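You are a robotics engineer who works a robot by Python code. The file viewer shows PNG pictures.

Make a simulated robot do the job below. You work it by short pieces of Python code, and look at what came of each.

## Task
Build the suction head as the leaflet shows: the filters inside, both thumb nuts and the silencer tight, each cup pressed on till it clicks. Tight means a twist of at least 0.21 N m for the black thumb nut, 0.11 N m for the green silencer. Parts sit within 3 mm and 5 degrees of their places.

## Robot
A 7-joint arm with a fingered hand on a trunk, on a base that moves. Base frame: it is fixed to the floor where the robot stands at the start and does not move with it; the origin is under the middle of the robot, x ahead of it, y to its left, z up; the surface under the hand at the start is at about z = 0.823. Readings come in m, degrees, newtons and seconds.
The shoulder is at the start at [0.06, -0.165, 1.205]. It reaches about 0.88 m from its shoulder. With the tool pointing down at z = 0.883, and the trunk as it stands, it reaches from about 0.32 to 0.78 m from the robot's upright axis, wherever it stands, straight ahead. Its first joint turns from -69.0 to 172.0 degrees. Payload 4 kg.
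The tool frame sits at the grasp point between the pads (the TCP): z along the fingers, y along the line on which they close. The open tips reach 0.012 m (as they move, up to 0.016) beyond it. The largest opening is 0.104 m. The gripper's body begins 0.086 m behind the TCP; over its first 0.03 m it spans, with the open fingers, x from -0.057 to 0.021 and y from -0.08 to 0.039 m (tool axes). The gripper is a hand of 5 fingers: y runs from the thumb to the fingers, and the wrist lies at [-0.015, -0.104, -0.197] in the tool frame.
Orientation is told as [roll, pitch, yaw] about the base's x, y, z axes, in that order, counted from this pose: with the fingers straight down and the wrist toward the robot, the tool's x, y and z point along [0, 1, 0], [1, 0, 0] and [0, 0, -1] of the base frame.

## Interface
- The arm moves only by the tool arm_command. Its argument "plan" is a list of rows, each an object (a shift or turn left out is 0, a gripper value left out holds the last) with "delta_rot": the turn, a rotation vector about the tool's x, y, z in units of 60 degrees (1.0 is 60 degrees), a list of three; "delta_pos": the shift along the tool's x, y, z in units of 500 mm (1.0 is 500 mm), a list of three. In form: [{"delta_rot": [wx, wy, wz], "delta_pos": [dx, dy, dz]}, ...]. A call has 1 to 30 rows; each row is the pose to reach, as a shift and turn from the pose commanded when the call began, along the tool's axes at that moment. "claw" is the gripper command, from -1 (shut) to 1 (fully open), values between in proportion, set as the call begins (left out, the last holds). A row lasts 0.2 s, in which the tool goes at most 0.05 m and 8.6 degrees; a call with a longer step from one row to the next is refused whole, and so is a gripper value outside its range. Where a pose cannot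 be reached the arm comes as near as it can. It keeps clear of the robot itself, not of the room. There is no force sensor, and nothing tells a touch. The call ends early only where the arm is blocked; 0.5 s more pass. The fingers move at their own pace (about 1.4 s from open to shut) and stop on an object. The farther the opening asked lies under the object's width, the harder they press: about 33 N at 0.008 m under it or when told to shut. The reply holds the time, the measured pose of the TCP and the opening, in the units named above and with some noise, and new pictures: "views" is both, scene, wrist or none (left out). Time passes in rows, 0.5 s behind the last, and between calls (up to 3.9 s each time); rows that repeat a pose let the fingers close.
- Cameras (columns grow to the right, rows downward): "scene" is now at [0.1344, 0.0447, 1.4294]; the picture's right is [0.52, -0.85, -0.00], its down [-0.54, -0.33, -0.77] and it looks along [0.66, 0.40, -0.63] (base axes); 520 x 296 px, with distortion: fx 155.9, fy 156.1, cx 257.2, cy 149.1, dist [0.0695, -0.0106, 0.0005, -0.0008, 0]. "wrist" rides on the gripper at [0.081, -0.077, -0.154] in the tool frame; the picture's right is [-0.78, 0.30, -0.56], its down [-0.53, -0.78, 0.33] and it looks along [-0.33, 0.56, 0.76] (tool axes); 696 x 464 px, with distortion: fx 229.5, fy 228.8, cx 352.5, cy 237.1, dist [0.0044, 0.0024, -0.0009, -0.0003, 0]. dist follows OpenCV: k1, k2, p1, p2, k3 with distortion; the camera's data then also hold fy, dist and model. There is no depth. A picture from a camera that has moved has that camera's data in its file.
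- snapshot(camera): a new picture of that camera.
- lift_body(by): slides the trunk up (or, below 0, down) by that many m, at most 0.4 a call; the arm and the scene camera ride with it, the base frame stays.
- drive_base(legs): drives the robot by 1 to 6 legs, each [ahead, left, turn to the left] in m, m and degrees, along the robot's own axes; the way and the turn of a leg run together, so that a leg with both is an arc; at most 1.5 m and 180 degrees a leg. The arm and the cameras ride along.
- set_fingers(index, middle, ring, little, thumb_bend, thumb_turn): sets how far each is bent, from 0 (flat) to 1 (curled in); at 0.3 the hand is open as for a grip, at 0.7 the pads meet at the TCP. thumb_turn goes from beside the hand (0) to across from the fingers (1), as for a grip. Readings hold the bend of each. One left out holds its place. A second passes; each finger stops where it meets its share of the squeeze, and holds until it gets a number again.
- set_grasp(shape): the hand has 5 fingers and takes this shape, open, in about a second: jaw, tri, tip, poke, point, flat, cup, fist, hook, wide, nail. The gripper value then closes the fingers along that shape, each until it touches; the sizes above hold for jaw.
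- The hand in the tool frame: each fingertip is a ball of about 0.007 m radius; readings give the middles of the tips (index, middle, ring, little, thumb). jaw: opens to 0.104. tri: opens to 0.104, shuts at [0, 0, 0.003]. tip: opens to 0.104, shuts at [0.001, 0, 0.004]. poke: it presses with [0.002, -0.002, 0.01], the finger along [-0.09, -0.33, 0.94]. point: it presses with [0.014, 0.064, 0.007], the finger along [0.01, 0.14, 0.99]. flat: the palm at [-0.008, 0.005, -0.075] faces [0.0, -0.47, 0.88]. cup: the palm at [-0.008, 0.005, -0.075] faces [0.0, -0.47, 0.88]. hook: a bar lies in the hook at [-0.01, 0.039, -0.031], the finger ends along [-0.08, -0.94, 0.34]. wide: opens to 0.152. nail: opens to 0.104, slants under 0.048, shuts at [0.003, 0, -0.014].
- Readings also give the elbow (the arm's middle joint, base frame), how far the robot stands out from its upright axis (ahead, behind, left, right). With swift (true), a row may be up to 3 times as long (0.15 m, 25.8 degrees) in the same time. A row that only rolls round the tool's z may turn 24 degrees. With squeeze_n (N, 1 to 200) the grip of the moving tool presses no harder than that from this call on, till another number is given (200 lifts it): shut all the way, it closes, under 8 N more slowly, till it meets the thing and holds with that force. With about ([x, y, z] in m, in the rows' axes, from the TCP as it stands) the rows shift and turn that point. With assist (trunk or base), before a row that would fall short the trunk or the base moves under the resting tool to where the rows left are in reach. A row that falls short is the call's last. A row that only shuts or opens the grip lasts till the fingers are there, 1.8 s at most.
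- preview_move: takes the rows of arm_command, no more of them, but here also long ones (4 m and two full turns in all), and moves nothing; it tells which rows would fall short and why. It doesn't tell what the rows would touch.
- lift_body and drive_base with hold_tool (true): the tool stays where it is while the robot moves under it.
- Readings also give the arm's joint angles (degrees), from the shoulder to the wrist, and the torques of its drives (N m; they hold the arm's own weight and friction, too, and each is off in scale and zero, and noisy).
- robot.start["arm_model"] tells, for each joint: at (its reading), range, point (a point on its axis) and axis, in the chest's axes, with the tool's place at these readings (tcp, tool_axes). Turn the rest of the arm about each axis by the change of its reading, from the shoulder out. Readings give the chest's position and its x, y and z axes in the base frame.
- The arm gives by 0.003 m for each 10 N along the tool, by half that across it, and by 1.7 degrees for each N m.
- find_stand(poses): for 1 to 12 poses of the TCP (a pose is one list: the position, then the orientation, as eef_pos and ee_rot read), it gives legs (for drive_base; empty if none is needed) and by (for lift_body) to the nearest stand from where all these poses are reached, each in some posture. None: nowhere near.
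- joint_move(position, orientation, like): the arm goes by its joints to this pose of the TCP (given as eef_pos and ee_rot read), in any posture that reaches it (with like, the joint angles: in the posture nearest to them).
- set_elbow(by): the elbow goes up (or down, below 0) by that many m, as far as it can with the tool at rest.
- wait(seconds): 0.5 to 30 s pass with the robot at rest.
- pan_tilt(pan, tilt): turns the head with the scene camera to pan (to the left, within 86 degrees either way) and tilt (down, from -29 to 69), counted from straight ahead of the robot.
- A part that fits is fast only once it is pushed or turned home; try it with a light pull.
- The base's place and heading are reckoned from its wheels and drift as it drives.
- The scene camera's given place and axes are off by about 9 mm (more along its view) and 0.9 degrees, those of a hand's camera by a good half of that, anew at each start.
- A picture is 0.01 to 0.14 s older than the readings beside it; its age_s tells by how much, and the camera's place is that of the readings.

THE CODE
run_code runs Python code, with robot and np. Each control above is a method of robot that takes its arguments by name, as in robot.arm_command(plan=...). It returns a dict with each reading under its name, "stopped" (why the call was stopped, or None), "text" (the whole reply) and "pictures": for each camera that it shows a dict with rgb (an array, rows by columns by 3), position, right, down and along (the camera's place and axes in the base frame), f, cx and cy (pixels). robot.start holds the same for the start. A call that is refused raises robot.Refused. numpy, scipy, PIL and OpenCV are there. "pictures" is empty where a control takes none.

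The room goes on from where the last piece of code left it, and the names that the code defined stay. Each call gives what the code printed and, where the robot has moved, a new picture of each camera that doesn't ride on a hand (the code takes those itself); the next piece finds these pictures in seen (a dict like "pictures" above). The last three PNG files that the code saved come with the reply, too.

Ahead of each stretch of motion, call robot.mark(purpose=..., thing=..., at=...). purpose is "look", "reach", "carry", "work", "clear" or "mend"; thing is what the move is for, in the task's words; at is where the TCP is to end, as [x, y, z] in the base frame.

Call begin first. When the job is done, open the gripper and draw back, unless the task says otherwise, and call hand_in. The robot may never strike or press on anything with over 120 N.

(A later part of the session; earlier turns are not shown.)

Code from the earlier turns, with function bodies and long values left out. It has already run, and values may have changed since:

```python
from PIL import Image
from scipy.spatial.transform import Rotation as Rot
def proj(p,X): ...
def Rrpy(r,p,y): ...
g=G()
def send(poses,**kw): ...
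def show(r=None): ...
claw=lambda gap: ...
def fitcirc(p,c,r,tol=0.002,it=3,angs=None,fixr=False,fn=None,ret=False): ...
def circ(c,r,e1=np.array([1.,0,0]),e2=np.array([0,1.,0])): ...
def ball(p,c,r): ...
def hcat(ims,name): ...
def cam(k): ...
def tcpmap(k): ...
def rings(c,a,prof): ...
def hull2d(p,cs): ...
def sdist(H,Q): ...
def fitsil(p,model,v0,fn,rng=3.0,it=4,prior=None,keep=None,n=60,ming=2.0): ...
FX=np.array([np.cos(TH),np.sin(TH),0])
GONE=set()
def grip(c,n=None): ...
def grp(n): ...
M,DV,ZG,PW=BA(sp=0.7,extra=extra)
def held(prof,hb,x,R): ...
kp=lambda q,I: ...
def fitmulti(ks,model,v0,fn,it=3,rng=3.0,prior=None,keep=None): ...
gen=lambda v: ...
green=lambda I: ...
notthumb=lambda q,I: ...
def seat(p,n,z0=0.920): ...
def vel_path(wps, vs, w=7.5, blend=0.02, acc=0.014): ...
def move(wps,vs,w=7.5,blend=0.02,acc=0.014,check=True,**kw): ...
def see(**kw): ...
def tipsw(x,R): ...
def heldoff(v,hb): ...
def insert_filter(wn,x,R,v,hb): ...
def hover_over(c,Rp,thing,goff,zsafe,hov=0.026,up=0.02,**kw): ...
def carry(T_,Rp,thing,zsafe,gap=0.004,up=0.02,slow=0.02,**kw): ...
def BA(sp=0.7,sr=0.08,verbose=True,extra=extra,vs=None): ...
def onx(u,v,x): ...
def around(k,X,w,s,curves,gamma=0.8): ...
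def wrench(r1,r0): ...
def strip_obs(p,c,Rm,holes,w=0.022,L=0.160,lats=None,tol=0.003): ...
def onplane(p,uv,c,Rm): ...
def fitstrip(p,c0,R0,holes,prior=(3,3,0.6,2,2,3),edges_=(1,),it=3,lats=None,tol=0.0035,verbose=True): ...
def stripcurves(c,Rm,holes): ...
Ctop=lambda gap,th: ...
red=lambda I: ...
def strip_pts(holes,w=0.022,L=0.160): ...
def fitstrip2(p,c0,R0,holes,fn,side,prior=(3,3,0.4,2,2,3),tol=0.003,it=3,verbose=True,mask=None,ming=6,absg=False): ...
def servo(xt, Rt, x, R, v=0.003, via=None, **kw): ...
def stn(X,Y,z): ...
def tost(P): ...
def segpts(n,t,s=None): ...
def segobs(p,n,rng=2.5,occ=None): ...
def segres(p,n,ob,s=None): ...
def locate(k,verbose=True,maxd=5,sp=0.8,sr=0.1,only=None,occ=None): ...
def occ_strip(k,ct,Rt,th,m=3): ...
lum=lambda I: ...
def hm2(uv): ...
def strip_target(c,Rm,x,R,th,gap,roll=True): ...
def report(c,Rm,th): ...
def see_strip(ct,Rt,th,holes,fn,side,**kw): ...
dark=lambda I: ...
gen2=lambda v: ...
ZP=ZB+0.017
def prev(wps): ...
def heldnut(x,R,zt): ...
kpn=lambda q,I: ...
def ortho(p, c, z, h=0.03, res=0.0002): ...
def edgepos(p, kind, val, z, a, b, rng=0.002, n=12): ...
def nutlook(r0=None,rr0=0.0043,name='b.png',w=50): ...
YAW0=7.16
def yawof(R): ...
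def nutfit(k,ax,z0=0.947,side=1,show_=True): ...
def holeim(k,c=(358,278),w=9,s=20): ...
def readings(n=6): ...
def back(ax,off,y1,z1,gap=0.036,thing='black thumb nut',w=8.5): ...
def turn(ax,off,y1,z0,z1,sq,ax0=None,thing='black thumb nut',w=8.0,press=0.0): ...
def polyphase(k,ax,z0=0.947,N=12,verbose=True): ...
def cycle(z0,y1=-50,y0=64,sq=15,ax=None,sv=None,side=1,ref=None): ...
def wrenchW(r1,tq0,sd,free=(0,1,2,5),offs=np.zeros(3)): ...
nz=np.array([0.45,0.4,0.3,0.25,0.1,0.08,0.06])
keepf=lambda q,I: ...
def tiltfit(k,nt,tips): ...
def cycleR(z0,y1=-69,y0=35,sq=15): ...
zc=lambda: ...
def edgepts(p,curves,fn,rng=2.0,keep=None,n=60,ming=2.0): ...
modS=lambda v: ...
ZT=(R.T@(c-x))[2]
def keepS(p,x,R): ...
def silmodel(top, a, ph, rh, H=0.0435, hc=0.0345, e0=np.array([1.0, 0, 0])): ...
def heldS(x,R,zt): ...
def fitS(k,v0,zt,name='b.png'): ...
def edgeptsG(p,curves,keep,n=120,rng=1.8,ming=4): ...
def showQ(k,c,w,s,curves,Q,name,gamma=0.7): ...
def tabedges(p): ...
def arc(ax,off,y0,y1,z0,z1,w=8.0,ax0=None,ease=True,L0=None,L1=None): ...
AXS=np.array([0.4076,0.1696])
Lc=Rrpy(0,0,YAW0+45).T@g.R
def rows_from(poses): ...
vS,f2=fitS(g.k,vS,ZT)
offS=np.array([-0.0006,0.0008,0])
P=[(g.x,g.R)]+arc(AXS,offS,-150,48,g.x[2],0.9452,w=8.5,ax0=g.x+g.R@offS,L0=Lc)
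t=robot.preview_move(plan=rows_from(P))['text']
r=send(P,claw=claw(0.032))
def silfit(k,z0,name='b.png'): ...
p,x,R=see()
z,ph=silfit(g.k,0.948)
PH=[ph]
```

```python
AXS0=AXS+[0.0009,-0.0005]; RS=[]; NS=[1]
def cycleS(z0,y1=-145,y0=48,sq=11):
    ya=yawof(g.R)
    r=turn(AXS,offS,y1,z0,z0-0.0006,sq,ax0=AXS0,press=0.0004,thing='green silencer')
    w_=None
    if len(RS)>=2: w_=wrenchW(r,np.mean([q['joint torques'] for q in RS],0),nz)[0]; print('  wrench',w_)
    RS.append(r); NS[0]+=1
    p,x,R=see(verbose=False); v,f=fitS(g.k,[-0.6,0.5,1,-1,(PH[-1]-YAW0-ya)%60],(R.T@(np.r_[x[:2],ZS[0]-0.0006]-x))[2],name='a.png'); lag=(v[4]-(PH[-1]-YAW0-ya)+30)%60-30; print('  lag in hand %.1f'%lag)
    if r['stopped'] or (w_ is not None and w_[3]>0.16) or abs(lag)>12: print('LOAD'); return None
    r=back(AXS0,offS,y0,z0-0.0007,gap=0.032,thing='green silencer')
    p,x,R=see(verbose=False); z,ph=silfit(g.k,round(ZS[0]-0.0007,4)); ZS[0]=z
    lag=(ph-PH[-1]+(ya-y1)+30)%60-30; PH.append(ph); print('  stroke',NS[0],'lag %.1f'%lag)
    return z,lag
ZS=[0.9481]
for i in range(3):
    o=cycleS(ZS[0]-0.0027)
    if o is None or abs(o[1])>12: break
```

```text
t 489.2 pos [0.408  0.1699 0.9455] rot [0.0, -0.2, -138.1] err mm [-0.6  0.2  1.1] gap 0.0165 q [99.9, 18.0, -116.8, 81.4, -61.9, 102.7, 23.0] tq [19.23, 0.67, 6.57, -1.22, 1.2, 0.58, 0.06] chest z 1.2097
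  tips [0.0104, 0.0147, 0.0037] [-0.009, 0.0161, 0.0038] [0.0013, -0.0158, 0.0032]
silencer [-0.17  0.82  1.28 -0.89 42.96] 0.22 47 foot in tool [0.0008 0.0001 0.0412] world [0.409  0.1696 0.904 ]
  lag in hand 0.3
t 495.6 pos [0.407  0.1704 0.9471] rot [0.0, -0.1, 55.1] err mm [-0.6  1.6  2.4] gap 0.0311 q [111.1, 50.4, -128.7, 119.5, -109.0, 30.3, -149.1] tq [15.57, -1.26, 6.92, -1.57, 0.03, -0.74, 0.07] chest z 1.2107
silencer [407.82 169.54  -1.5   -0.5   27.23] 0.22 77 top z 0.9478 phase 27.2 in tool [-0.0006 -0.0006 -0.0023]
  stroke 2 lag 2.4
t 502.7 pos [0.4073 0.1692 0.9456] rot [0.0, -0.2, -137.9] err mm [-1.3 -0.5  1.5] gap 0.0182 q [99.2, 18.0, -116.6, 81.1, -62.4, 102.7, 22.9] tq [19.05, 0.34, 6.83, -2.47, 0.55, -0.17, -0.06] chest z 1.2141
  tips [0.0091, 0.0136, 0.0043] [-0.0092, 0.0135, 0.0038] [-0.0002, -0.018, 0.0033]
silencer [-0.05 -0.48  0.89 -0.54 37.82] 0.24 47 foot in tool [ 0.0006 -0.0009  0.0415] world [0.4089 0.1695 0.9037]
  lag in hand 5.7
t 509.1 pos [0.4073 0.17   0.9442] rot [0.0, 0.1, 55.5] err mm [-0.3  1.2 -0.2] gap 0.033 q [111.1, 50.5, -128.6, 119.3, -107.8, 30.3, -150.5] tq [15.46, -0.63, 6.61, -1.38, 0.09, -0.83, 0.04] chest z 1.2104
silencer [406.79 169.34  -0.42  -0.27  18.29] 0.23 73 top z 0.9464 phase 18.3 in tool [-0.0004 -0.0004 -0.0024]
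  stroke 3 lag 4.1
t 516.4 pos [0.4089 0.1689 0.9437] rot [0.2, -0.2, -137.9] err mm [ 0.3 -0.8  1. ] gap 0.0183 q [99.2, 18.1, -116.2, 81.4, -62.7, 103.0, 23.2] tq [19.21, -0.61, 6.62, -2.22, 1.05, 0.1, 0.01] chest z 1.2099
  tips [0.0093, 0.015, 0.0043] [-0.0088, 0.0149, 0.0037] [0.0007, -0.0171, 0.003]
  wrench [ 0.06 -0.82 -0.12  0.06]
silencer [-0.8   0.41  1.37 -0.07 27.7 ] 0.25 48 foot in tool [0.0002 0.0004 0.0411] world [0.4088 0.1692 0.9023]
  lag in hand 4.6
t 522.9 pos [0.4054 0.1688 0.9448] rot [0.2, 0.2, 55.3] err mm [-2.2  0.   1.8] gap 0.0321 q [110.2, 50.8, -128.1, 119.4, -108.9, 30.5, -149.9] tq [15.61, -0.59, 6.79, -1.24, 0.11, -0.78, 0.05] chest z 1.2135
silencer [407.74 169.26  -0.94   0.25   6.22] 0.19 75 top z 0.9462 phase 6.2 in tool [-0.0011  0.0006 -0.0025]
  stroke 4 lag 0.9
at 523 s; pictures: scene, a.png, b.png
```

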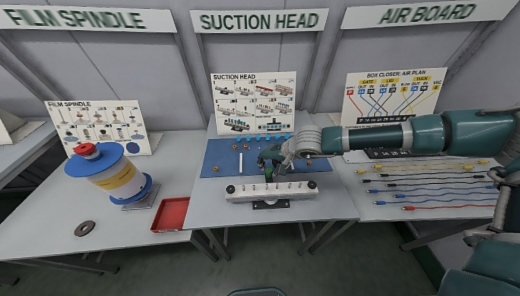

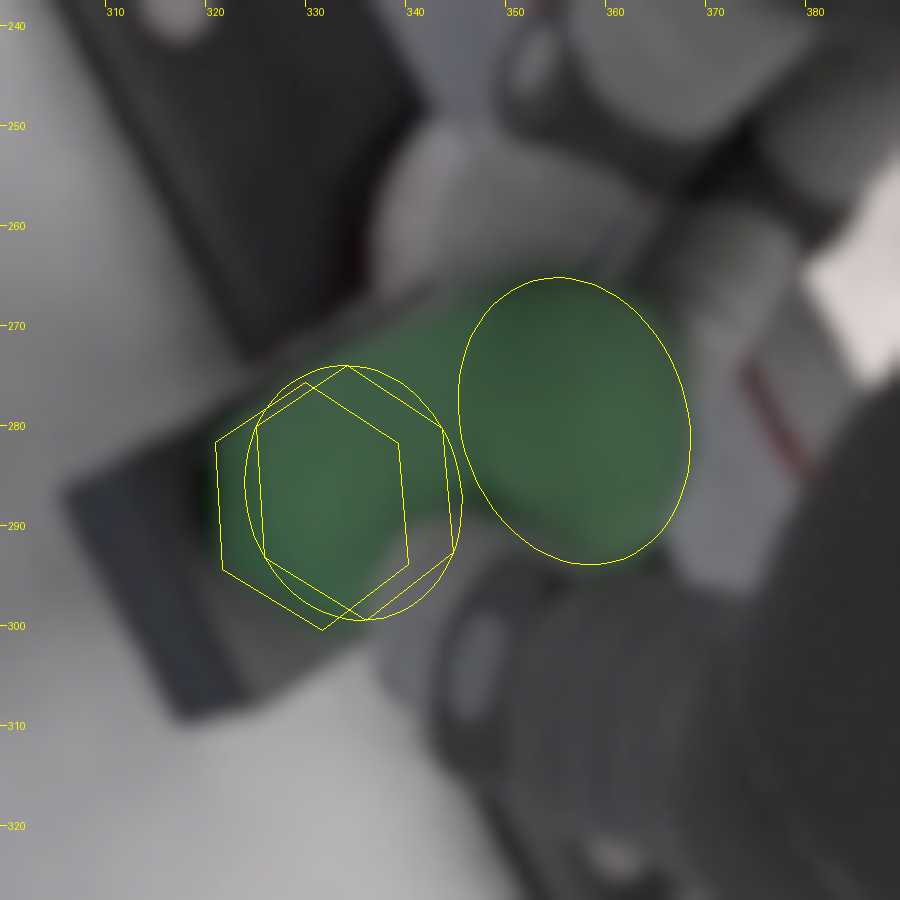

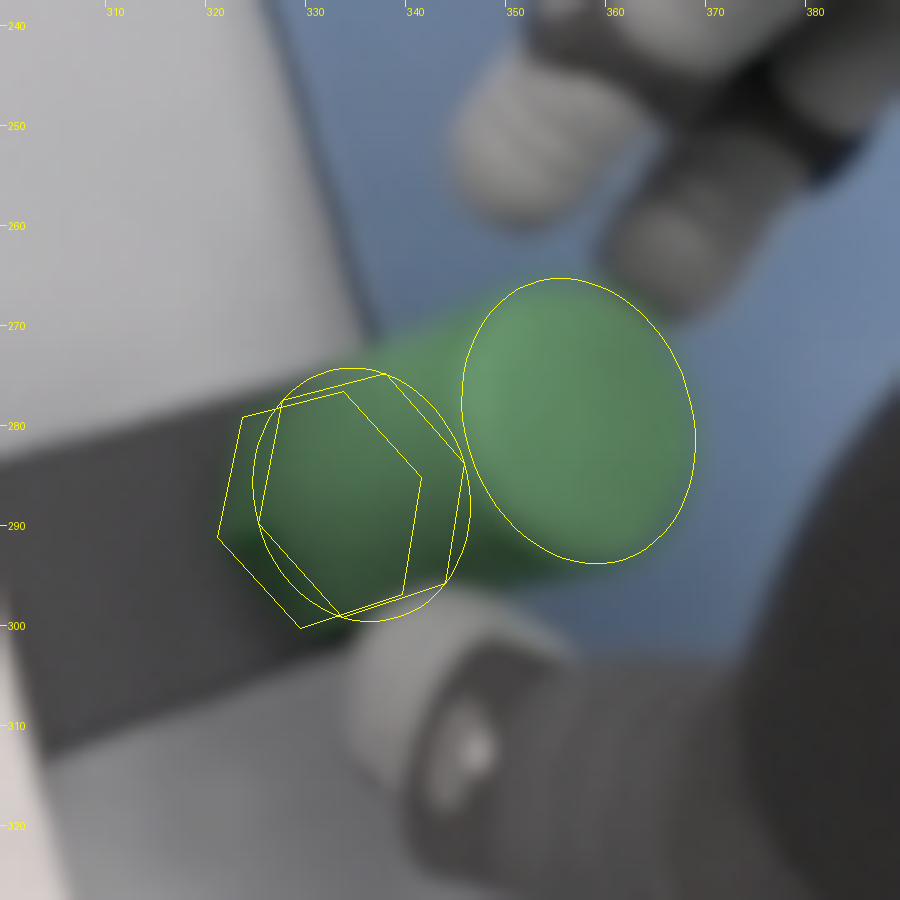

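```python
for i in range(5):
    o=cycleS(ZS[0]-0.0028)
    if o is None or abs(o[1])>12: break
```

```text
t 530.2 pos [0.4089 0.1682 0.9432] rot [0.3, -0.4, -137.9] err mm [ 0.3 -1.5  0.8] gap 0.0154 q [99.2, 18.1, -116.2, 81.1, -62.6, 103.3, 23.1] tq [18.77, -0.46, 6.82, -1.5, 0.97, 0.02, -0.01] chest z 1.2098
  tips [0.0086, 0.014, 0.0038] [-0.0089, 0.0152, 0.0047] [0.0, -0.0164, 0.0032]
  wrench [ 0.29 -0.67  0.72 -0.02]
silencer [-1.63  0.62  1.67 -0.71 15.61] 0.18 49 foot in tool [-0.0004  0.0001  0.0413] world [0.4086 0.1692 0.9021]
  lag in hand 4.6
t 536.8 pos [0.407  0.1697 0.943 ] rot [0.1, 0.2, 55.1] err mm [-0.6  0.9  0.3] gap 0.0324 q [110.0, 50.9, -128.1, 119.4, -109.8, 30.4, -149.1] tq [14.51, -1.14, 6.77, -0.96, -0.01, -0.64, 0.11] chest z 1.2143
silencer [406.99 169.21  -0.28   0.41  -3.53] 0.25 81 top z 0.9451 phase 56.5 in tool [-0.0003  0.0007 -0.0022]
  stroke 5 lag 3.2
t 543.5 pos [0.4035 0.1728 0.9413] rot [0.1, -0.4, -137.3] err mm [-5.1  3.1 -0. ] gap 0.0156 q [98.8, 17.9, -115.9, 81.6, -62.9, 103.2, 23.0] tq [22.1, 4.28, 5.25, -4.95, -1.28, 0.98, 0.52] chest z 1.2093
  tips [0.0077, 0.0157, 0.0037] [-0.01, 0.011, 0.003] [-0.0058, -0.0136, 0.002]
  wrench [-7.61  8.02 -2.39  0.19]
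silencer [ 4.1   2.35  2.14 -4.08 20.06] 0.18 44 foot in tool [ 0.0057 -0.0007  0.0405] world [0.4086 0.1692 0.901 ]
  lag in hand 18.7
LOAD
at 544 s; pictures: scene, b.png, a.png
```

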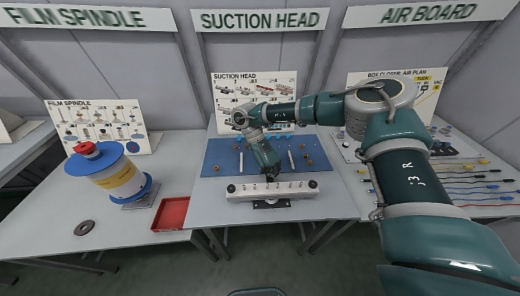

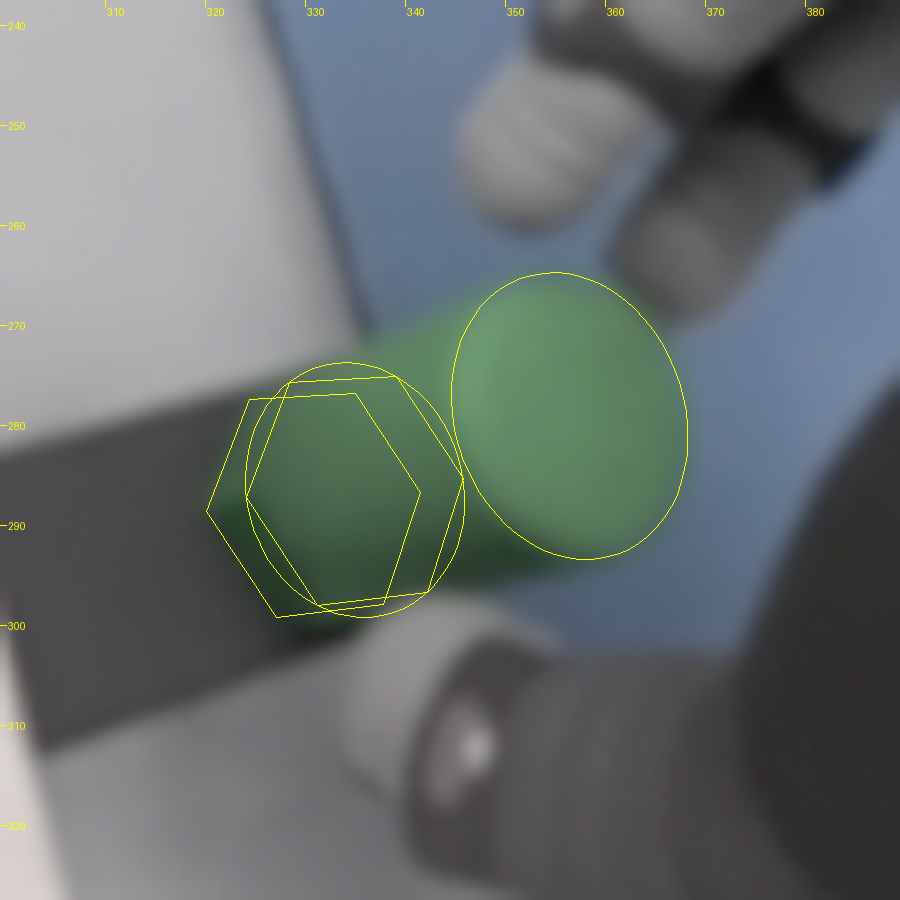

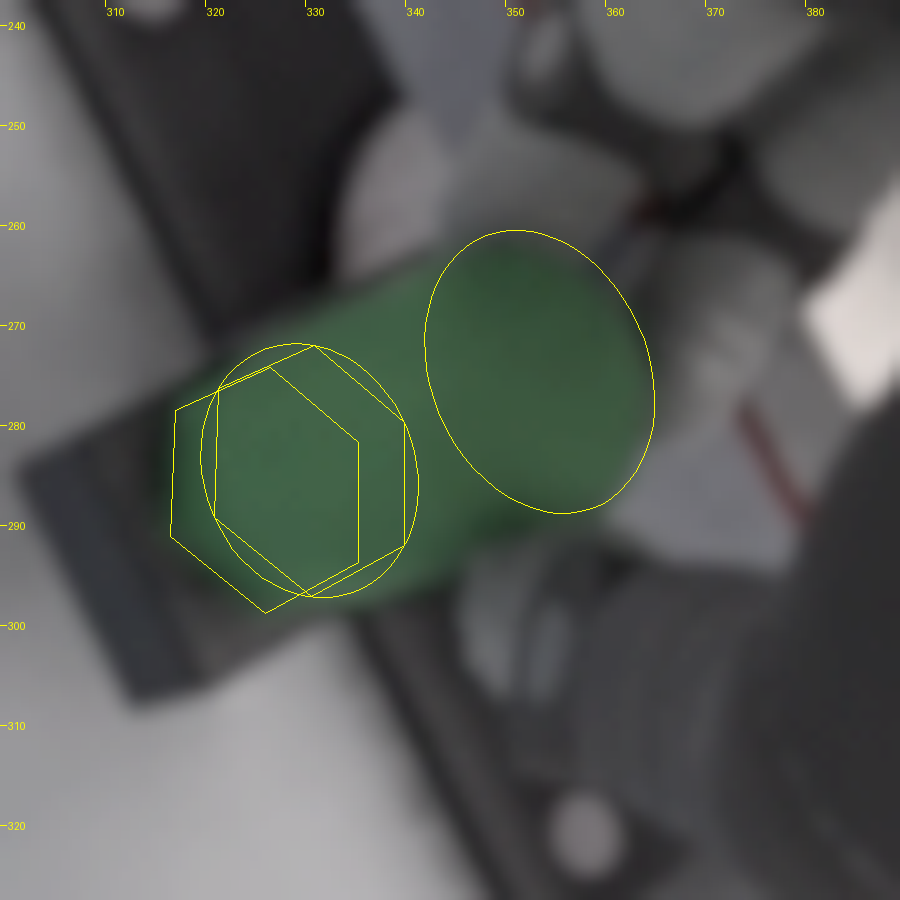

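```python
refS=np.mean([q['joint torques'] for q in RS[:-1]],0); print(refS.round(2),np.std([q['joint torques'] for q in RS[:-1]],0).round(2))
r=back(AXS,offS,-119,0.9415,gap=0.033,thing='green silencer')
p,x,R=see(); z,ph0=silfit(g.k,0.9445,name='a.png'); print('before stroke',PH[-1])
```

```text
[19.07 -0.02  6.71 -1.85  0.94  0.13  0.  ] [0.18 0.54 0.12 0.51 0.24 0.28 0.04]
t 546.1 pos [0.4087 0.1711 0.9419] rot [-0.1, -0.4, -111.9] err mm [0.2 1.  0.4] gap 0.0335 q [100.8, 16.3, -117.7, 88.5, -74.1, 103.3, 6.1] tq [18.71, 1.25, 5.88, -1.87, 0.3, 0.7, 0.03] chest z 1.2121
W128 n 5 {'tabF': 0.4, 'matN': -0.1, 'matR': -0.2} sd [0.5  0.47 0.51] TCP [0.4083 0.1714 0.9426] vs cmd [-0.2  1.3  1.1] rot [-0.26  0.19 -0.23]
silencer [406.61 169.88   2.05   0.41  62.2 ] 0.41 78 top z 0.9460 phase 2.2 in tool [-0.0001  0.0012 -0.0034]
before stroke 56.46628311101395
at 546 s; pictures: scene, a.png
```

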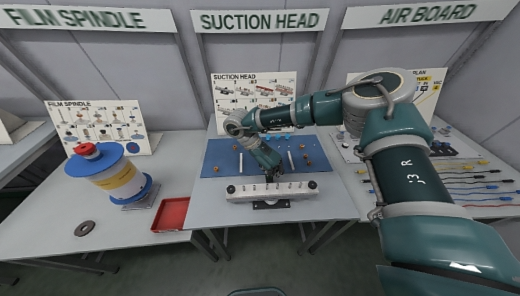

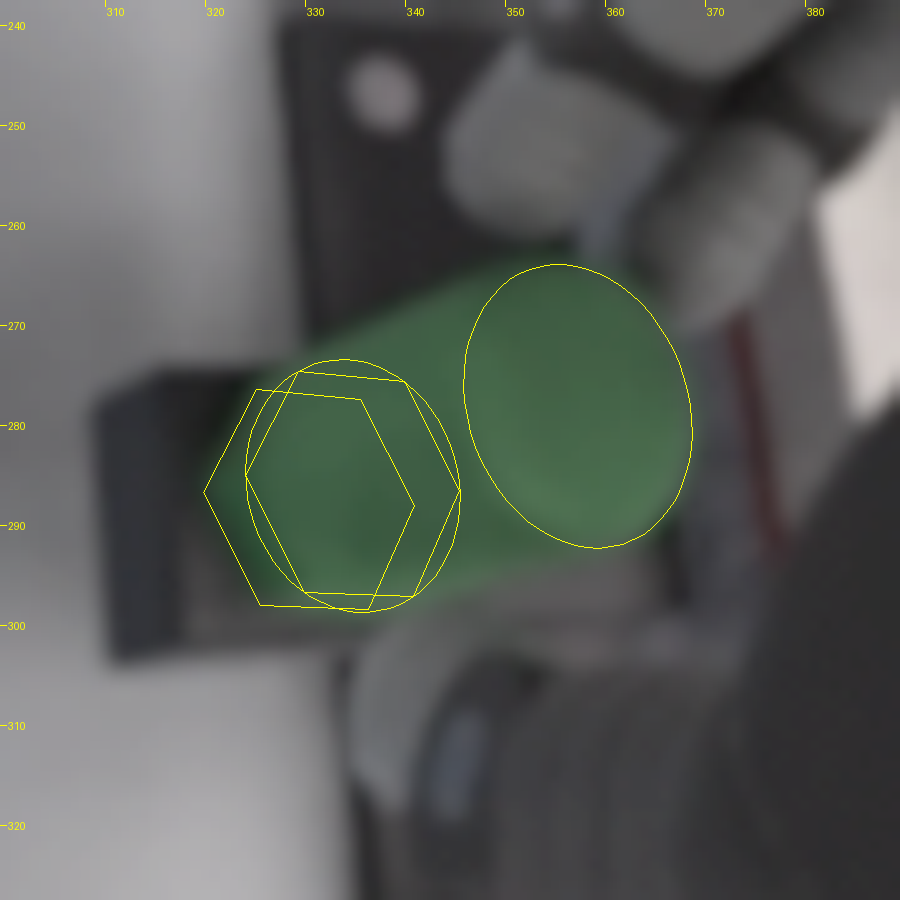

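```python
r_free=g.r
AXS2=np.array([0.4076,0.1690])
r=turn(AXS2,offS,-145,0.9412,0.9411,14,thing='green silencer',w=5)
print(wrenchW(r,refS,nz),wrenchW(r,refS,nz,free=(0,1,2,3,4,5)))
p,x,R=see(); v,f=fitS(g.k,[0,0.5,1,-1,(ph0-YAW0+145)%60],(R.T@(np.r_[x[:2],0.9445]-x))[2],name='a.png'); print('phase now',(v[4]+yawof(R)+YAW0)%60,'before',ph0)
```

```text
t 549.6 pos [0.4092 0.1689 0.9412] rot [0.2, -0.4, -137.4] err mm [ 0.6 -0.2  0.1] gap 0.0167 q [98.4, 18.1, -115.8, 81.0, -63.5, 103.3, 22.9] tq [19.55, -0.38, 6.78, -1.55, 1.42, 0.6, 0.2] chest z 1.2128
  tips [0.0096, 0.0133, 0.0039] [-0.0087, 0.0162, 0.0034] [-0.0045, -0.0163, 0.0024]
(array([ 2.18,  0.3 , -2.34,  0.21]), array([0.4 , 0.37, 0.63, 0.07])) (array([ 1.39, -0.88, -1.93,  0.3 , -0.17,  0.18]), array([1.38, 1.07, 0.77, 0.25, 0.32, 0.09]))
W129 n 3 {'tabF': 0.5, 'matN': -0.2, 'matR': -0.2} sd [0.52 0.42 0.5 ] TCP [0.4095 0.1691 0.9409] vs cmd [ 0.9  0.  -0.2] rot [-0.41  0.25  0.17]
silencer [-1.67  0.91  1.28 -0.35 19.99] 0.14 47 foot in tool [-0.0007  0.0006  0.0399] world [0.4084 0.1689 0.901 ]
phase now 2.318962283670814 before 2.1963205087314748
at 550 s; pictures: scene, a.png
```

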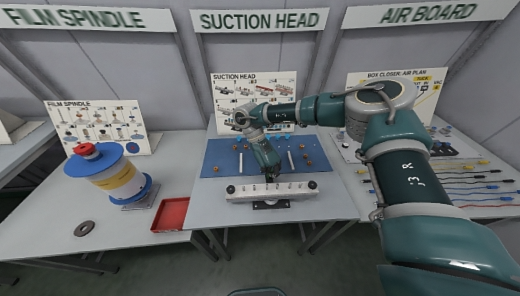

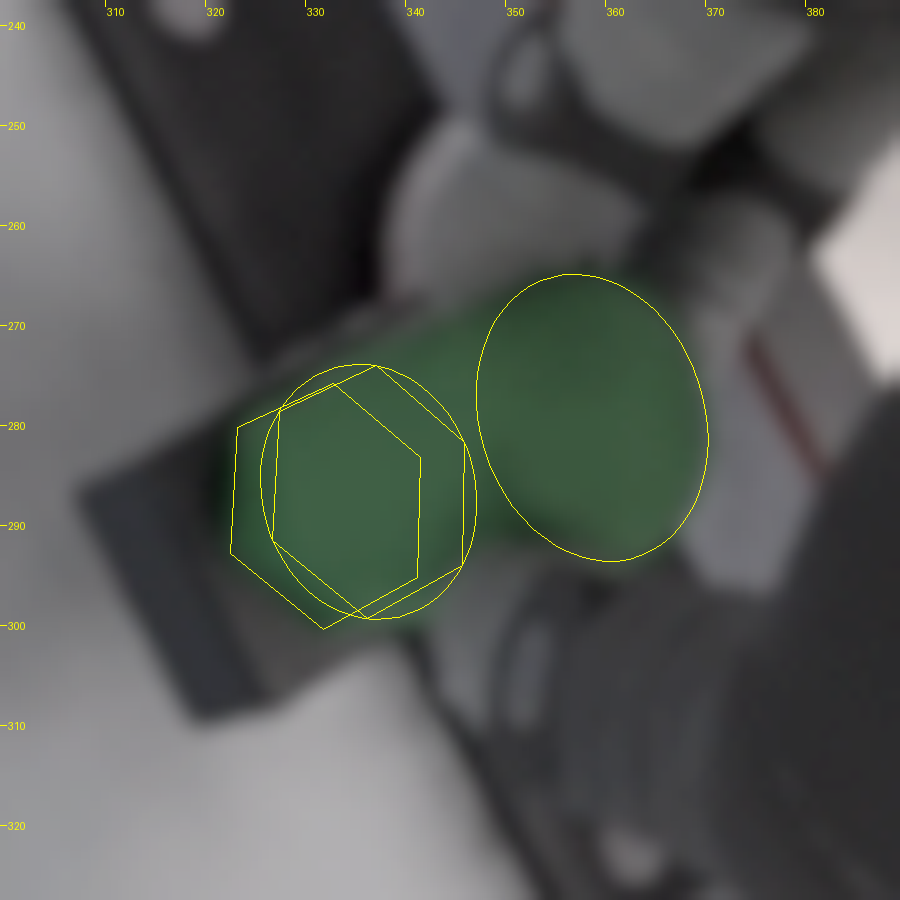

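```python
YS=[0.098,0.062,0.018,-0.018,-0.062,-0.098]
PX,PY=-0.0003,-0.0005
def stem(i,dx=0,dy=0,z=None): return stn(PX+dx,PY+YS[i]+dy,ZP+0.026 if z is None else z)
def stemc(i,dx=0,dy=0): return rings(stem(i,dx,dy,ZP),[0,0,1],[(0,0.004),(0.026,0.004)])
rows_=[]
for ks,i in ((['W85','W90','W105','W108','W104'],4),(['W113','W118','W117','W128','W61'],4),(['W113','W118','W61','W70','W85'],1)):
    ims=[]
    for k in ks:
        p=cam(k); c=stem(i)-[0,0,0.013]; d=np.linalg.norm(c-p['position']); ims.append(around(k,c,25,6,stemc(i),gamma=1.3))
    rows_.append(ims)
W=Image.new('RGB',(1500,900))
for a,ims in enumerate(rows_):
    for b,im in enumerate(ims): W.paste(im,(300*b,300*a))
W.save('a.png')
```

```text
at 550 s; pictures: a.png
```

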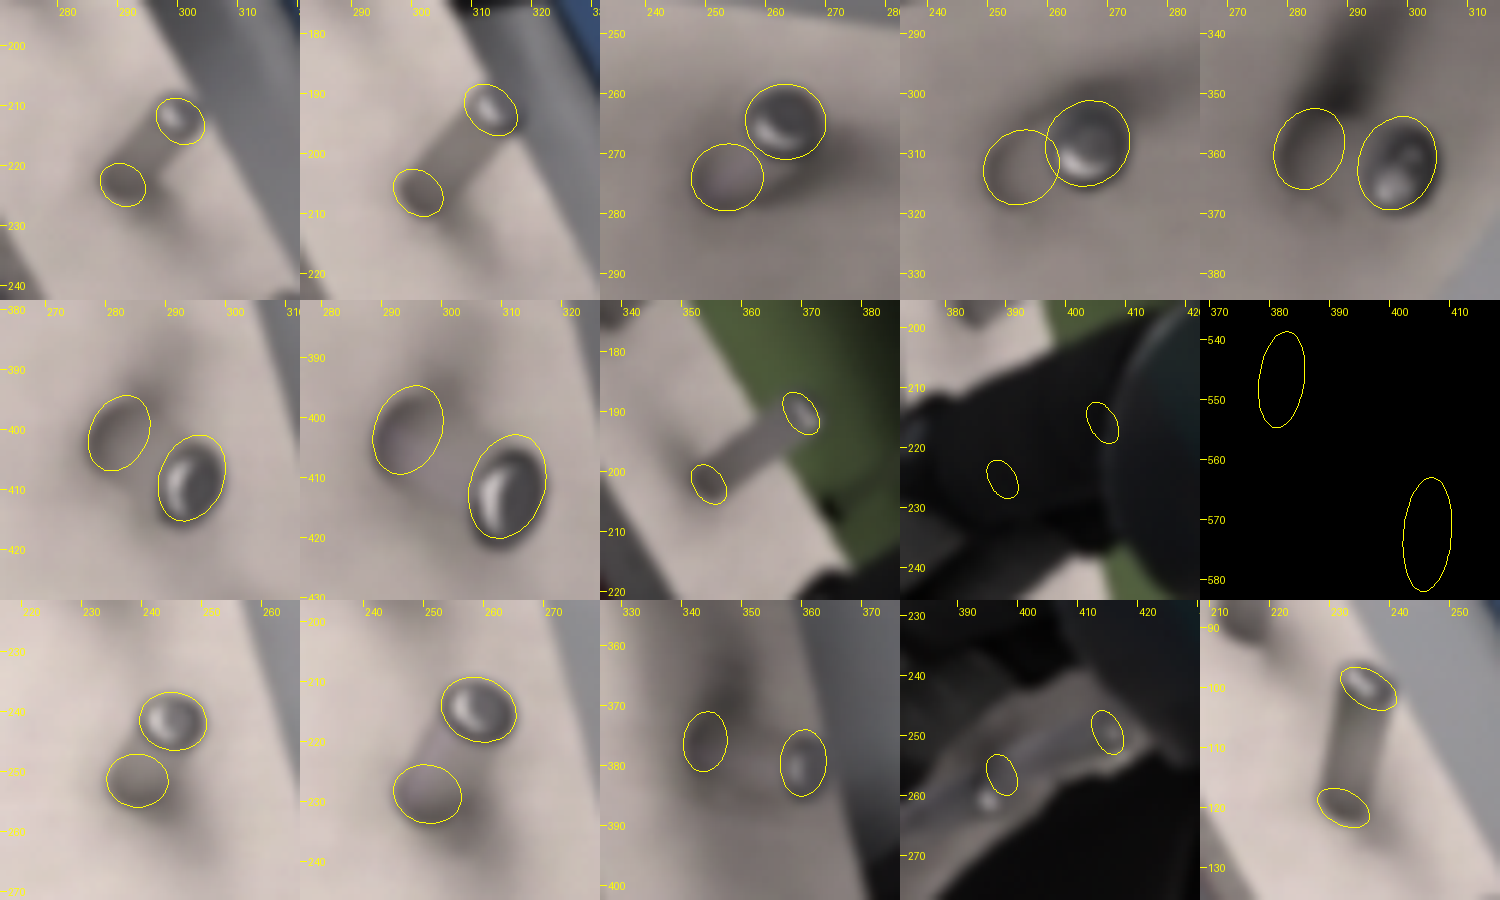

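```python
orange=lambda I:I[...,0]-I[...,2]
HS=0.0175; GO=np.array([-0.0005,0.001,-0.001])
def slmodel(top,a=np.array([0,0,1.])): return rings(top,a,[(-HS,0.008),(0,0.008)])
def slmeasure(name,p,x,R,Rp,fname='b.png'):
    c0=np.array(PW[name]); o=fitcirc(p,c0,0.0044,tol=0.0016)
    v,res,n=fitsil(p,lambda v:slmodel(np.r_[v*1e-3,c0[2]]),c0[:2]*1e3,orange,keep=lambda q,I:True)
    print(name,'hole',o[0],round(o[1],4),'outline',v.round(1),round(res,2),n,'map',c0)
    c=(o[0]+np.r_[v*1e-3,c0[2]])/2; tp=tipsw(x,R); T_=c-Rp@GO
    around(g.k,c,55,8,slmodel(c)+[(ball(p,t+T_-x,0.007),'red') for t in (tp[0],tp[1],tp[4])],gamma=0.8).save(fname)
    return c,T_
robot.mark(purpose='clear',thing='green silencer',at=(g.x+[0,0,0.03]).round(4).tolist())
grip(claw(0.031),10)
Rp=Rrpy(0,0,YAW0-45); T_=PW['sl5']-Rp@GO
robot.mark(purpose='reach',thing='orange sleeve',at=T_.round(4).tolist())
r=move([(g.x+[0,0,0.016],g.R),(g.x+[0,0,0.035],Rrpy(0,0,YAW0-140)),(np.r_[T_[:2],0.945],Rp),(T_+[0,0,0.026],Rp)],[0.008,0.02,0.04,0.014],blend=[0.002,0.012,0.025])
p,x,R=see(); c,T_=slmeasure('sl5',p,x,R,Rp)
```

```text
grip t 551.1 gap 0.0315 tips [0.0093, 0.0228, 0.0035] [-0.0088, 0.0224, 0.0035] [-0.0008, -0.0225, 0.0026] tq [20.12, 1.72, 5.94, -1.9, 0.44, 0.57, 0.08]
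t 555.7 pos [ 0.5113 -0.0107  0.8994] rot [-0.3, 0.1, -37.9] err mm [-0.4  0.2  0. ] gap 0.0315 q [101.7, 50.8, -125.5, 105.1, -128.3, 72.7, -67.6] tq [16.88, -0.88, 6.88, -1.07, -0.56, 0.16, 0.1] chest z 1.2109
W130 n 9 {'matN': 0.1, 'matR': 0.0} sd [0.32 0.32 0.24] TCP [ 0.511  -0.0104  0.8999] vs cmd [-0.7  0.5  0.5] rot [-0.02  0.3  -0.  ]
sl5 hole [ 0.5122 -0.0119  0.8744] 0.0039 outline [512.3 -12.1] 0.13 60 map [ 0.5122 -0.012   0.8744]
at 556 s; pictures: scene, b.png
```

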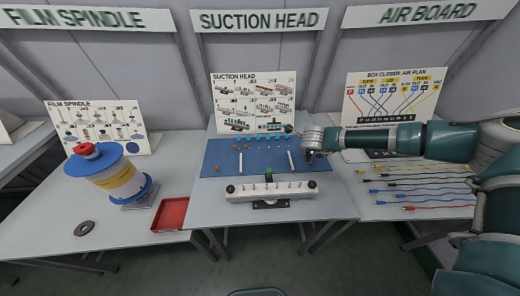

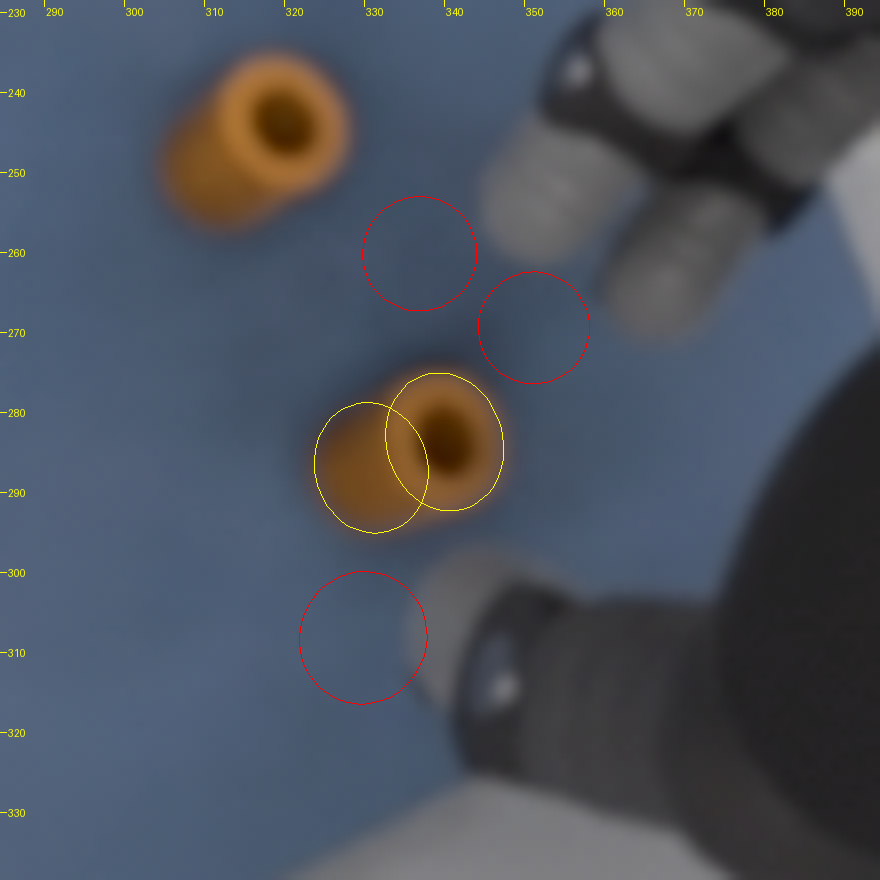

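```python
def heldSl(x,R,zt): return lambda v:slmodel(x+R@np.array([v[0]*1e-3,v[1]*1e-3,zt]),-R@np.array([np.radians(v[2]),np.radians(v[3]),1]))
def fitSl(k,v0,zt,name='b.png',extra=()):
    p=cam(k); x,R=tcpmap(k); tp=tipsw(x,R); tu=[proj(p,tp[i])[0] for i in (0,1,4)]
    o=fitcirc(p,x+R@np.array([v0[0]*1e-3,v0[1]*1e-3,zt]),0.004,tol=0.003); o=fitcirc(p,o[0],0.004,tol=0.0015); h=R.T@(o[0]-x)
    keep=lambda q,I: np.linalg.norm(q-tu[2])>11 and not (q[1]>287 and q[0]>343) and min(np.linalg.norm(q-t) for t in tu[:2])>9.5
    m=lambda u:heldSl(x,R,zt)([h[0]*1e3,h[1]*1e3,u[0],u[1]])
    u,res,n=fitsil(p,m,v0[2:],orange,prior=[8,8],keep=keep,n=70)
    v=np.r_[h[:2]*1e3,u]; foot=np.array([h[0],h[1],zt])+HS*np.array([np.radians(u[0]),np.radians(u[1]),1])
    print('sleeve',v.round(2),'hole r %.4f'%o[1],round(res,2),n,'foot in tool',foot,'world',x+R@foot)
    if name: around(k,x-[0,0,0.012],36,12,m(u)+[circ(o[0],0.004)]+list(extra),gamma=0.8).save(name)
    return v,foot
r=servo(T_,Rp,x,R,v=0.006)
GONE.add('sl5')
grip(-1,8)
p,x,R=see(); ZT=(R.T@(c-x))[2]; print('top in tool',R.T@(c-x))
vL,foot=fitSl(g.k,[-0.5,0.5,0,0],ZT)
```

```text
t 557.6 pos [ 0.5118 -0.0116  0.8739] rot [0.3, -0.2, -37.7] err mm [-0.7 -0.1  1. ] gap 0.0315 q [95.7, 51.0, -122.6, 103.4, -132.4, 72.0, -66.6] tq [16.16, -0.11, 6.29, -1.53, -0.51, 0.09, 0.12] chest z 1.2128
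grip t 559.5 gap 0.0069 tips [0.0081, 0.0091, 0.004] [-0.0094, 0.01, 0.0041] [0.0001, -0.0128, 0.0025] tq [16.37, 0.32, 6.43, -1.02, -0.48, 0.08, 0.08]
W131 n 8 {'matN': 0.1, 'matR': -0.0} sd [0.28 0.33 0.22] TCP [ 0.5118 -0.011   0.8735] vs cmd [-0.7  0.5  0.7] rot [ 0.08  0.15 -0.01]
top in tool [-0.0005  0.001  -0.0008]
sleeve [-0.78  0.62 -0.34 -5.6 ] hole r 0.0039 0.08 18 foot in tool [-0.0009 -0.0011  0.0167] world [ 0.5105 -0.011   0.8569]
at 559 s; pictures: scene, b.png
```

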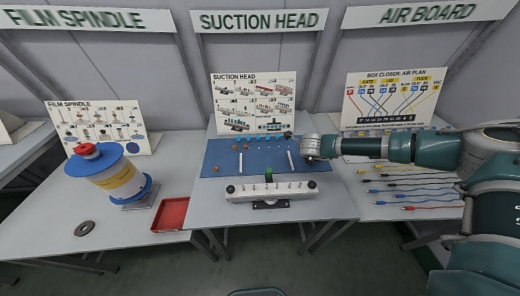

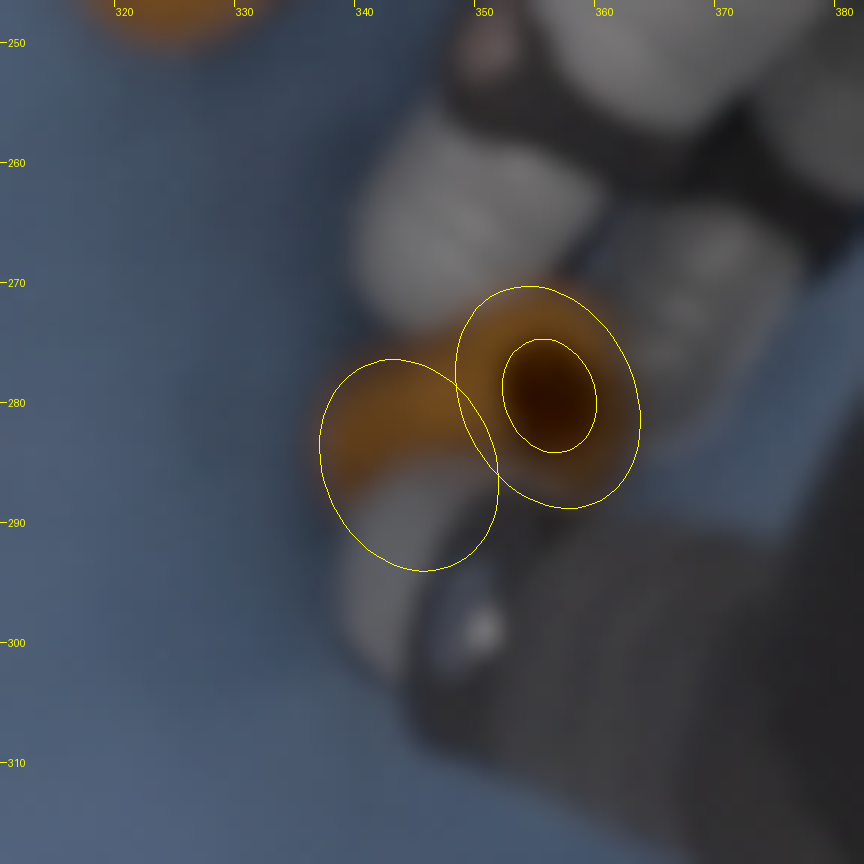

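```python
p=cam(g.k); x,R=tcpmap(g.k)
m=lambda u:heldSl(x,R,ZT)([vL[0],vL[1],u[0],u[1]])
ochr=lambda I:(I[...,0]-I[...,2])/(I.sum(-1)+30)*300
Q=edgepts(p,m([0,0]),ochr,3.0,n=90,ming=3)
im1=showQ(g.k,x-[0,0,0.008],24,16,m([0,0]),Q,None,gamma=0.7)
a=ochr(p['rgb'].astype(float)); u,v=proj(p,x-[0,0,0.008])[0].round().astype(int)
im2=Image.fromarray(np.clip((a[v-24:v+24,u-24:u+24]+80)*1.1,0,255).astype(np.uint8)).resize((768,768),Image.BICUBIC).convert('RGB')
hcat([im1,im2],'a.png')
# bias check on the standing sleeve
pp=cam('W130'); 
for fn in (orange,ochr):
    print(fitsil(pp,lambda v:rings(np.r_[v[:2]*1e-3,0.8744],[np.radians(v[2]),np.radians(v[3]),1],[(-HS,v[4]*1e-3),(0,v[4]*1e-3)]),[512.2,-12,0,0,8],fn))
```

```text
(array([512.4577, -12.4528,   1.7888,  -2.1808,   7.7085]), 0.15121669747031063, 60)
(array([512.5998, -11.2941,   0.4469,   7.3989,   8.5261]), 0.25425065380585465, 60)
at 559 s; pictures: a.png
```

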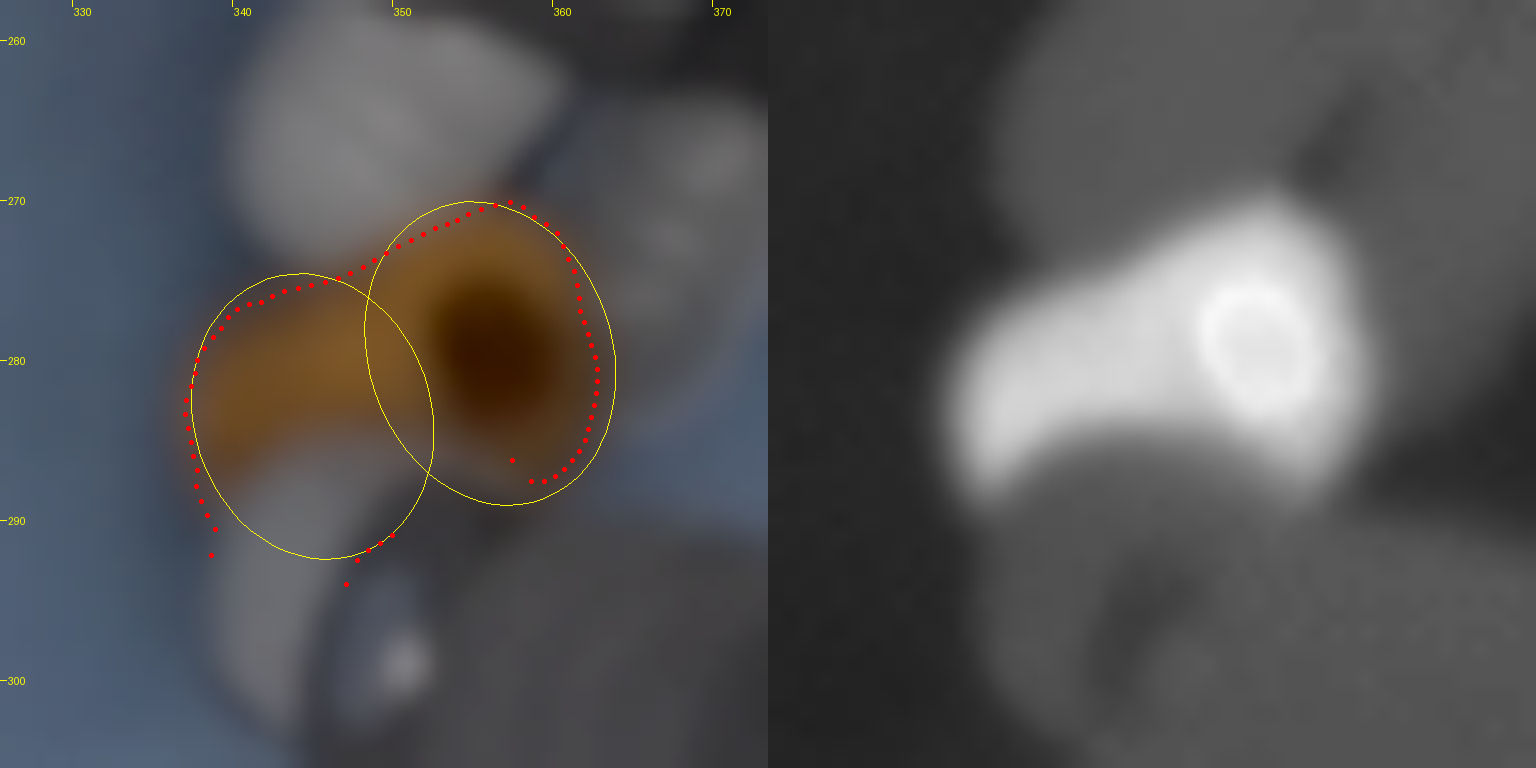

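```python
RSL=0.0077
def slmodel(top,a=np.array([0,0,1.])): return rings(top,a,[(-HS,RSL),(0,RSL)])
def fitSl(k,v0,zt,name='b.png',extra=()):
    p=cam(k); x,R=tcpmap(k); tp=tipsw(x,R); tu=[proj(p,tp[i])[0] for i in (0,1,4)]
    o=fitcirc(p,x+R@np.array([v0[0]*1e-3,v0[1]*1e-3,zt]),0.004,tol=0.003); o=fitcirc(p,o[0],0.004,tol=0.0015); h=R.T@(o[0]-x)
    hu=proj(p,o[0])[0]
    keep=lambda q,I: q[0]<hu[0]-11 and np.linalg.norm(q-tu[2])>11 and np.linalg.norm(q-tu[0])>8
    m=lambda u:heldSl(x,R,zt)([h[0]*1e3,h[1]*1e3,u[0],u[1]])
    u,res,n=fitsil(p,m,v0[2:],orange,prior=[8,8],keep=keep,n=110)
    v=np.r_[h[:2]*1e3,u]; foot=np.array([h[0],h[1],zt])+HS*np.array([np.radians(u[0]),np.radians(u[1]),1])
    print('sleeve',v.round(2),'hole r %.4f'%o[1],round(res,2),n,'foot in tool',foot,'world',x+R@foot)
    if name: around(k,x-[0,0,0.016],40,11,m(u)+[circ(o[0],0.004)]+list(extra),gamma=0.8).save(name)
    return v,foot
vL,foot=fitSl(g.k,[-0.5,0.5,0,0],ZT,name=None)
Rn=Rrpy(0,0,YAW0-15); i_=5
T_=stem(i_,z=ZP)-Rn@foot; H=stem(i_)+[0,0,0.018]-Rn@foot
robot.mark(purpose='carry',thing='orange sleeve',at=T_.round(4).tolist())
r=move([(g.x+[0,0,0.012],g.R),(np.r_[g.x[:2],0.995],g.R),(H+[0,0,0.010],Rn),(H,Rn)],[0.008,0.028,0.04,0.008],blend=[0.001,0.05,0.008])
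p,x,R=see()
vL,foot=fitSl(g.k,vL,ZT,extra=[(c_,'red') for c_ in stemc(i_)])
def plateoff(p,Y0):
    a,b=max(-0.155,Y0-0.02),min(0.155,Y0+0.09)
    return [round(float(np.median(edgepos(p,'Y',s_*0.022-0.0003,ZP,a,b,n=14)))*1e3,2) for s_ in (-1,1)]
print(plateoff(p,YS[i_]))
hcat([around(g.k,stem(j)-[0,0,0.013],22,8,stemc(j),gamma=1.3) for j in (5,4,3,2)],'a.png')
```

```text
sleeve [-0.78  0.62  0.96 -5.98] hole r 0.0039 0.08 27 foot in tool [-0.0005 -0.0012  0.0167] world [ 0.5106 -0.0106  0.8569]
t 562.8 pos [0.3524 0.0643 0.9898] rot [-0.4, 0.2, -8.0] err mm [-1.   0.8 -0. ] gap 0.0078 q [111.6, 63.4, -118.8, 142.6, -128.9, 81.4, -80.3] tq [11.37, -2.51, 5.39, -0.61, -0.56, 0.07, 0.17] chest z 1.2095
W132 n 12 {'baseN': -0.1, 'baseL': 0.2, 'baseR': -0.1, 'tabR': -0.2, 'matN': 0.3, 'matR': 0.2, 'tableN': 0.1, 'bodyNb': 0.0} sd [0.33 0.37 0.39] TCP [0.3521 0.0639 0.9898] vs cmd [-1.2  0.4 -0. ] rot [-0.32  0.32 -0.2 ]
sleeve [-1.34  0.34  2.24 -6.35] hole r 0.0041 0.11 29 foot in tool [-0.0007 -0.0016  0.0167] world [0.3504 0.0634 0.9732]
[-23.83, 21.13]
at 563 s; pictures: scene, b.png, a.png
```

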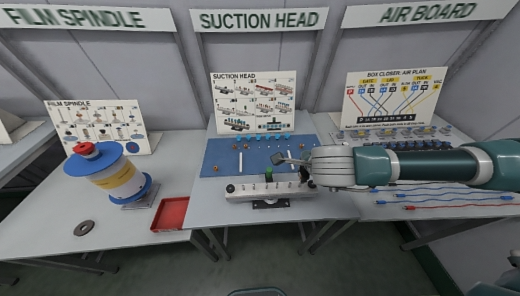

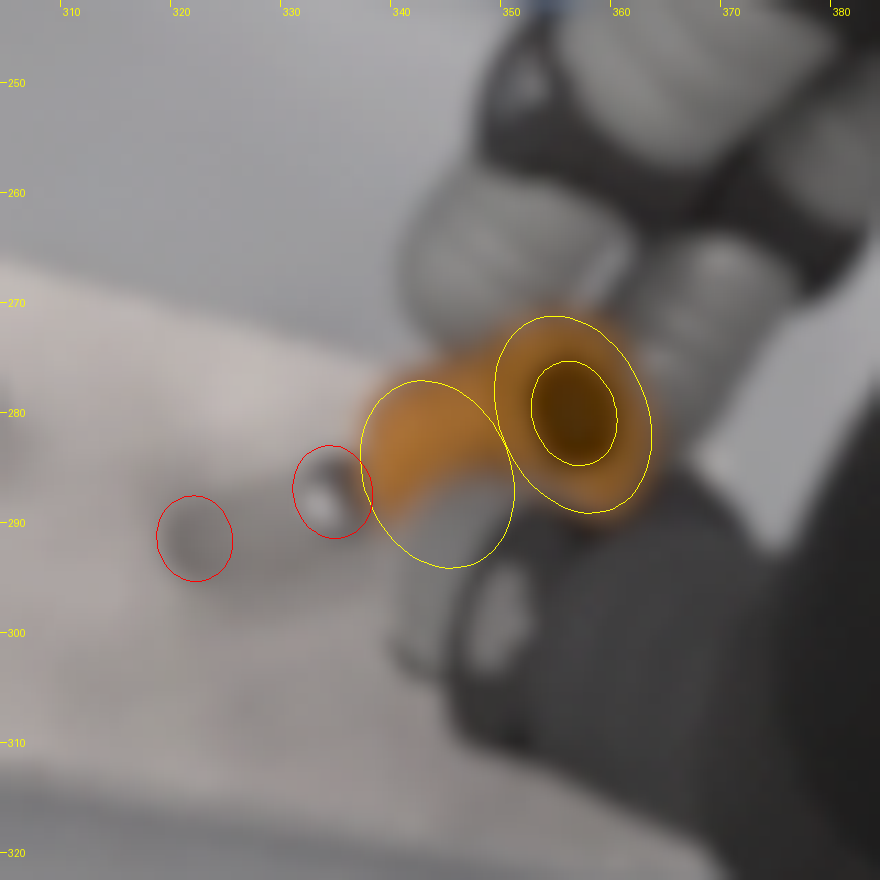

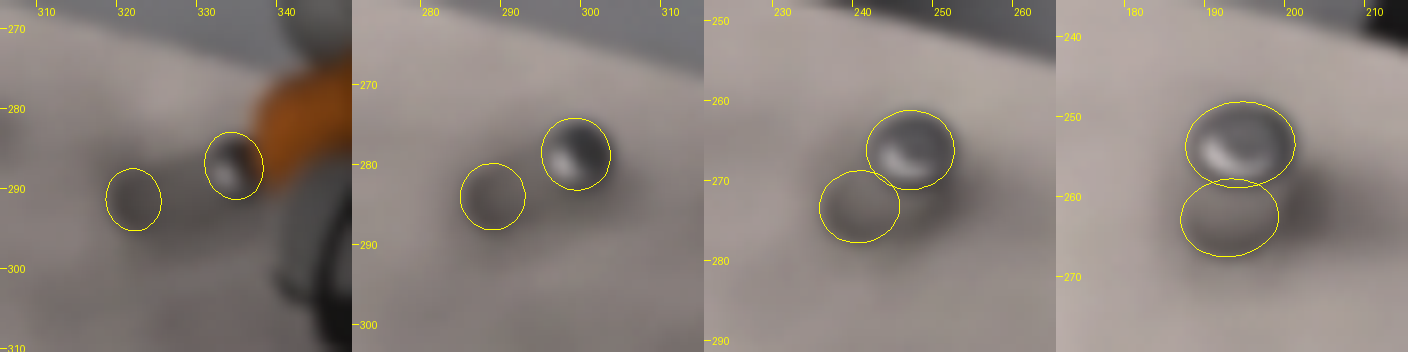

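```python
def leanR(Rn,t): return Rn@Rot.from_rotvec(np.radians([t[1],-t[0],0])).as_matrix()
tl=np.array([1.5,-5.0]); Rt=leanR(Rn,tl)
foot=np.array([-0.0008,-0.0013,ZT+HS])
xt=stem(i_,dx=-0.0002)+[0,0,0.002]-Rt@foot
r=servo(xt,Rt,x,R,v=0.006,via=-0.008)
p,x,R=see()
vL,f2=fitSl(g.k,vL,ZT,extra=[(c_,'red') for c_ in stemc(i_)]); print('stem',stem(i_),'foot-stem st',(tost(x+R@f2)-tost(stem(i_)))*1e3, plateoff(p,YS[i_]))
hcat([around(g.k,stem(j)-[0,0,0.013],22,8,stemc(j),gamma=1.3) for j in (5,4,3,2)],'a.png')
```

```text
Traceback (most recent call last):
  File "code149", line 5, in <module>
    r=servo(xt,Rt,x,R,v=0.006,via=-0.008)
  File "code55", line 11, in servo
    w.append((g.x+dx,Rn)); return move(w,[v]*len(w),blend=0.0005,acc=min(v,0.003),**kw)
                                  ~~~~^^^^^^^^^^^^^^^^^^^^^^^^^^^^^^^^^^^^^^^^^^^^^^^^^
  File "code35", line 25, in move
    if not t.startswith('every row is in reach'): raise Exception(t)
                                                  ^^^^^^^^^^^^^^^^^^
Exception: would fall short: row 3, 4, 5, 6 (row 3: joint 4 at its end (1 is at the shoulder); short by 0.006 m and 2.0 degrees; the last pose is in reach with the trunk moved by 0.05 m; with assist the robot looks for a place from which the rows are in reach)
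fingertips at the last pose, as now bent (base frame): [[0.363, 0.071, 0.971], [0.36, 0.054, 0.971], [0.338, 0.042, 1.039], [0.335, 0.031, 1.044], [0.34, 0.065, 0.97]]
at 563 s; pictures: scene
```

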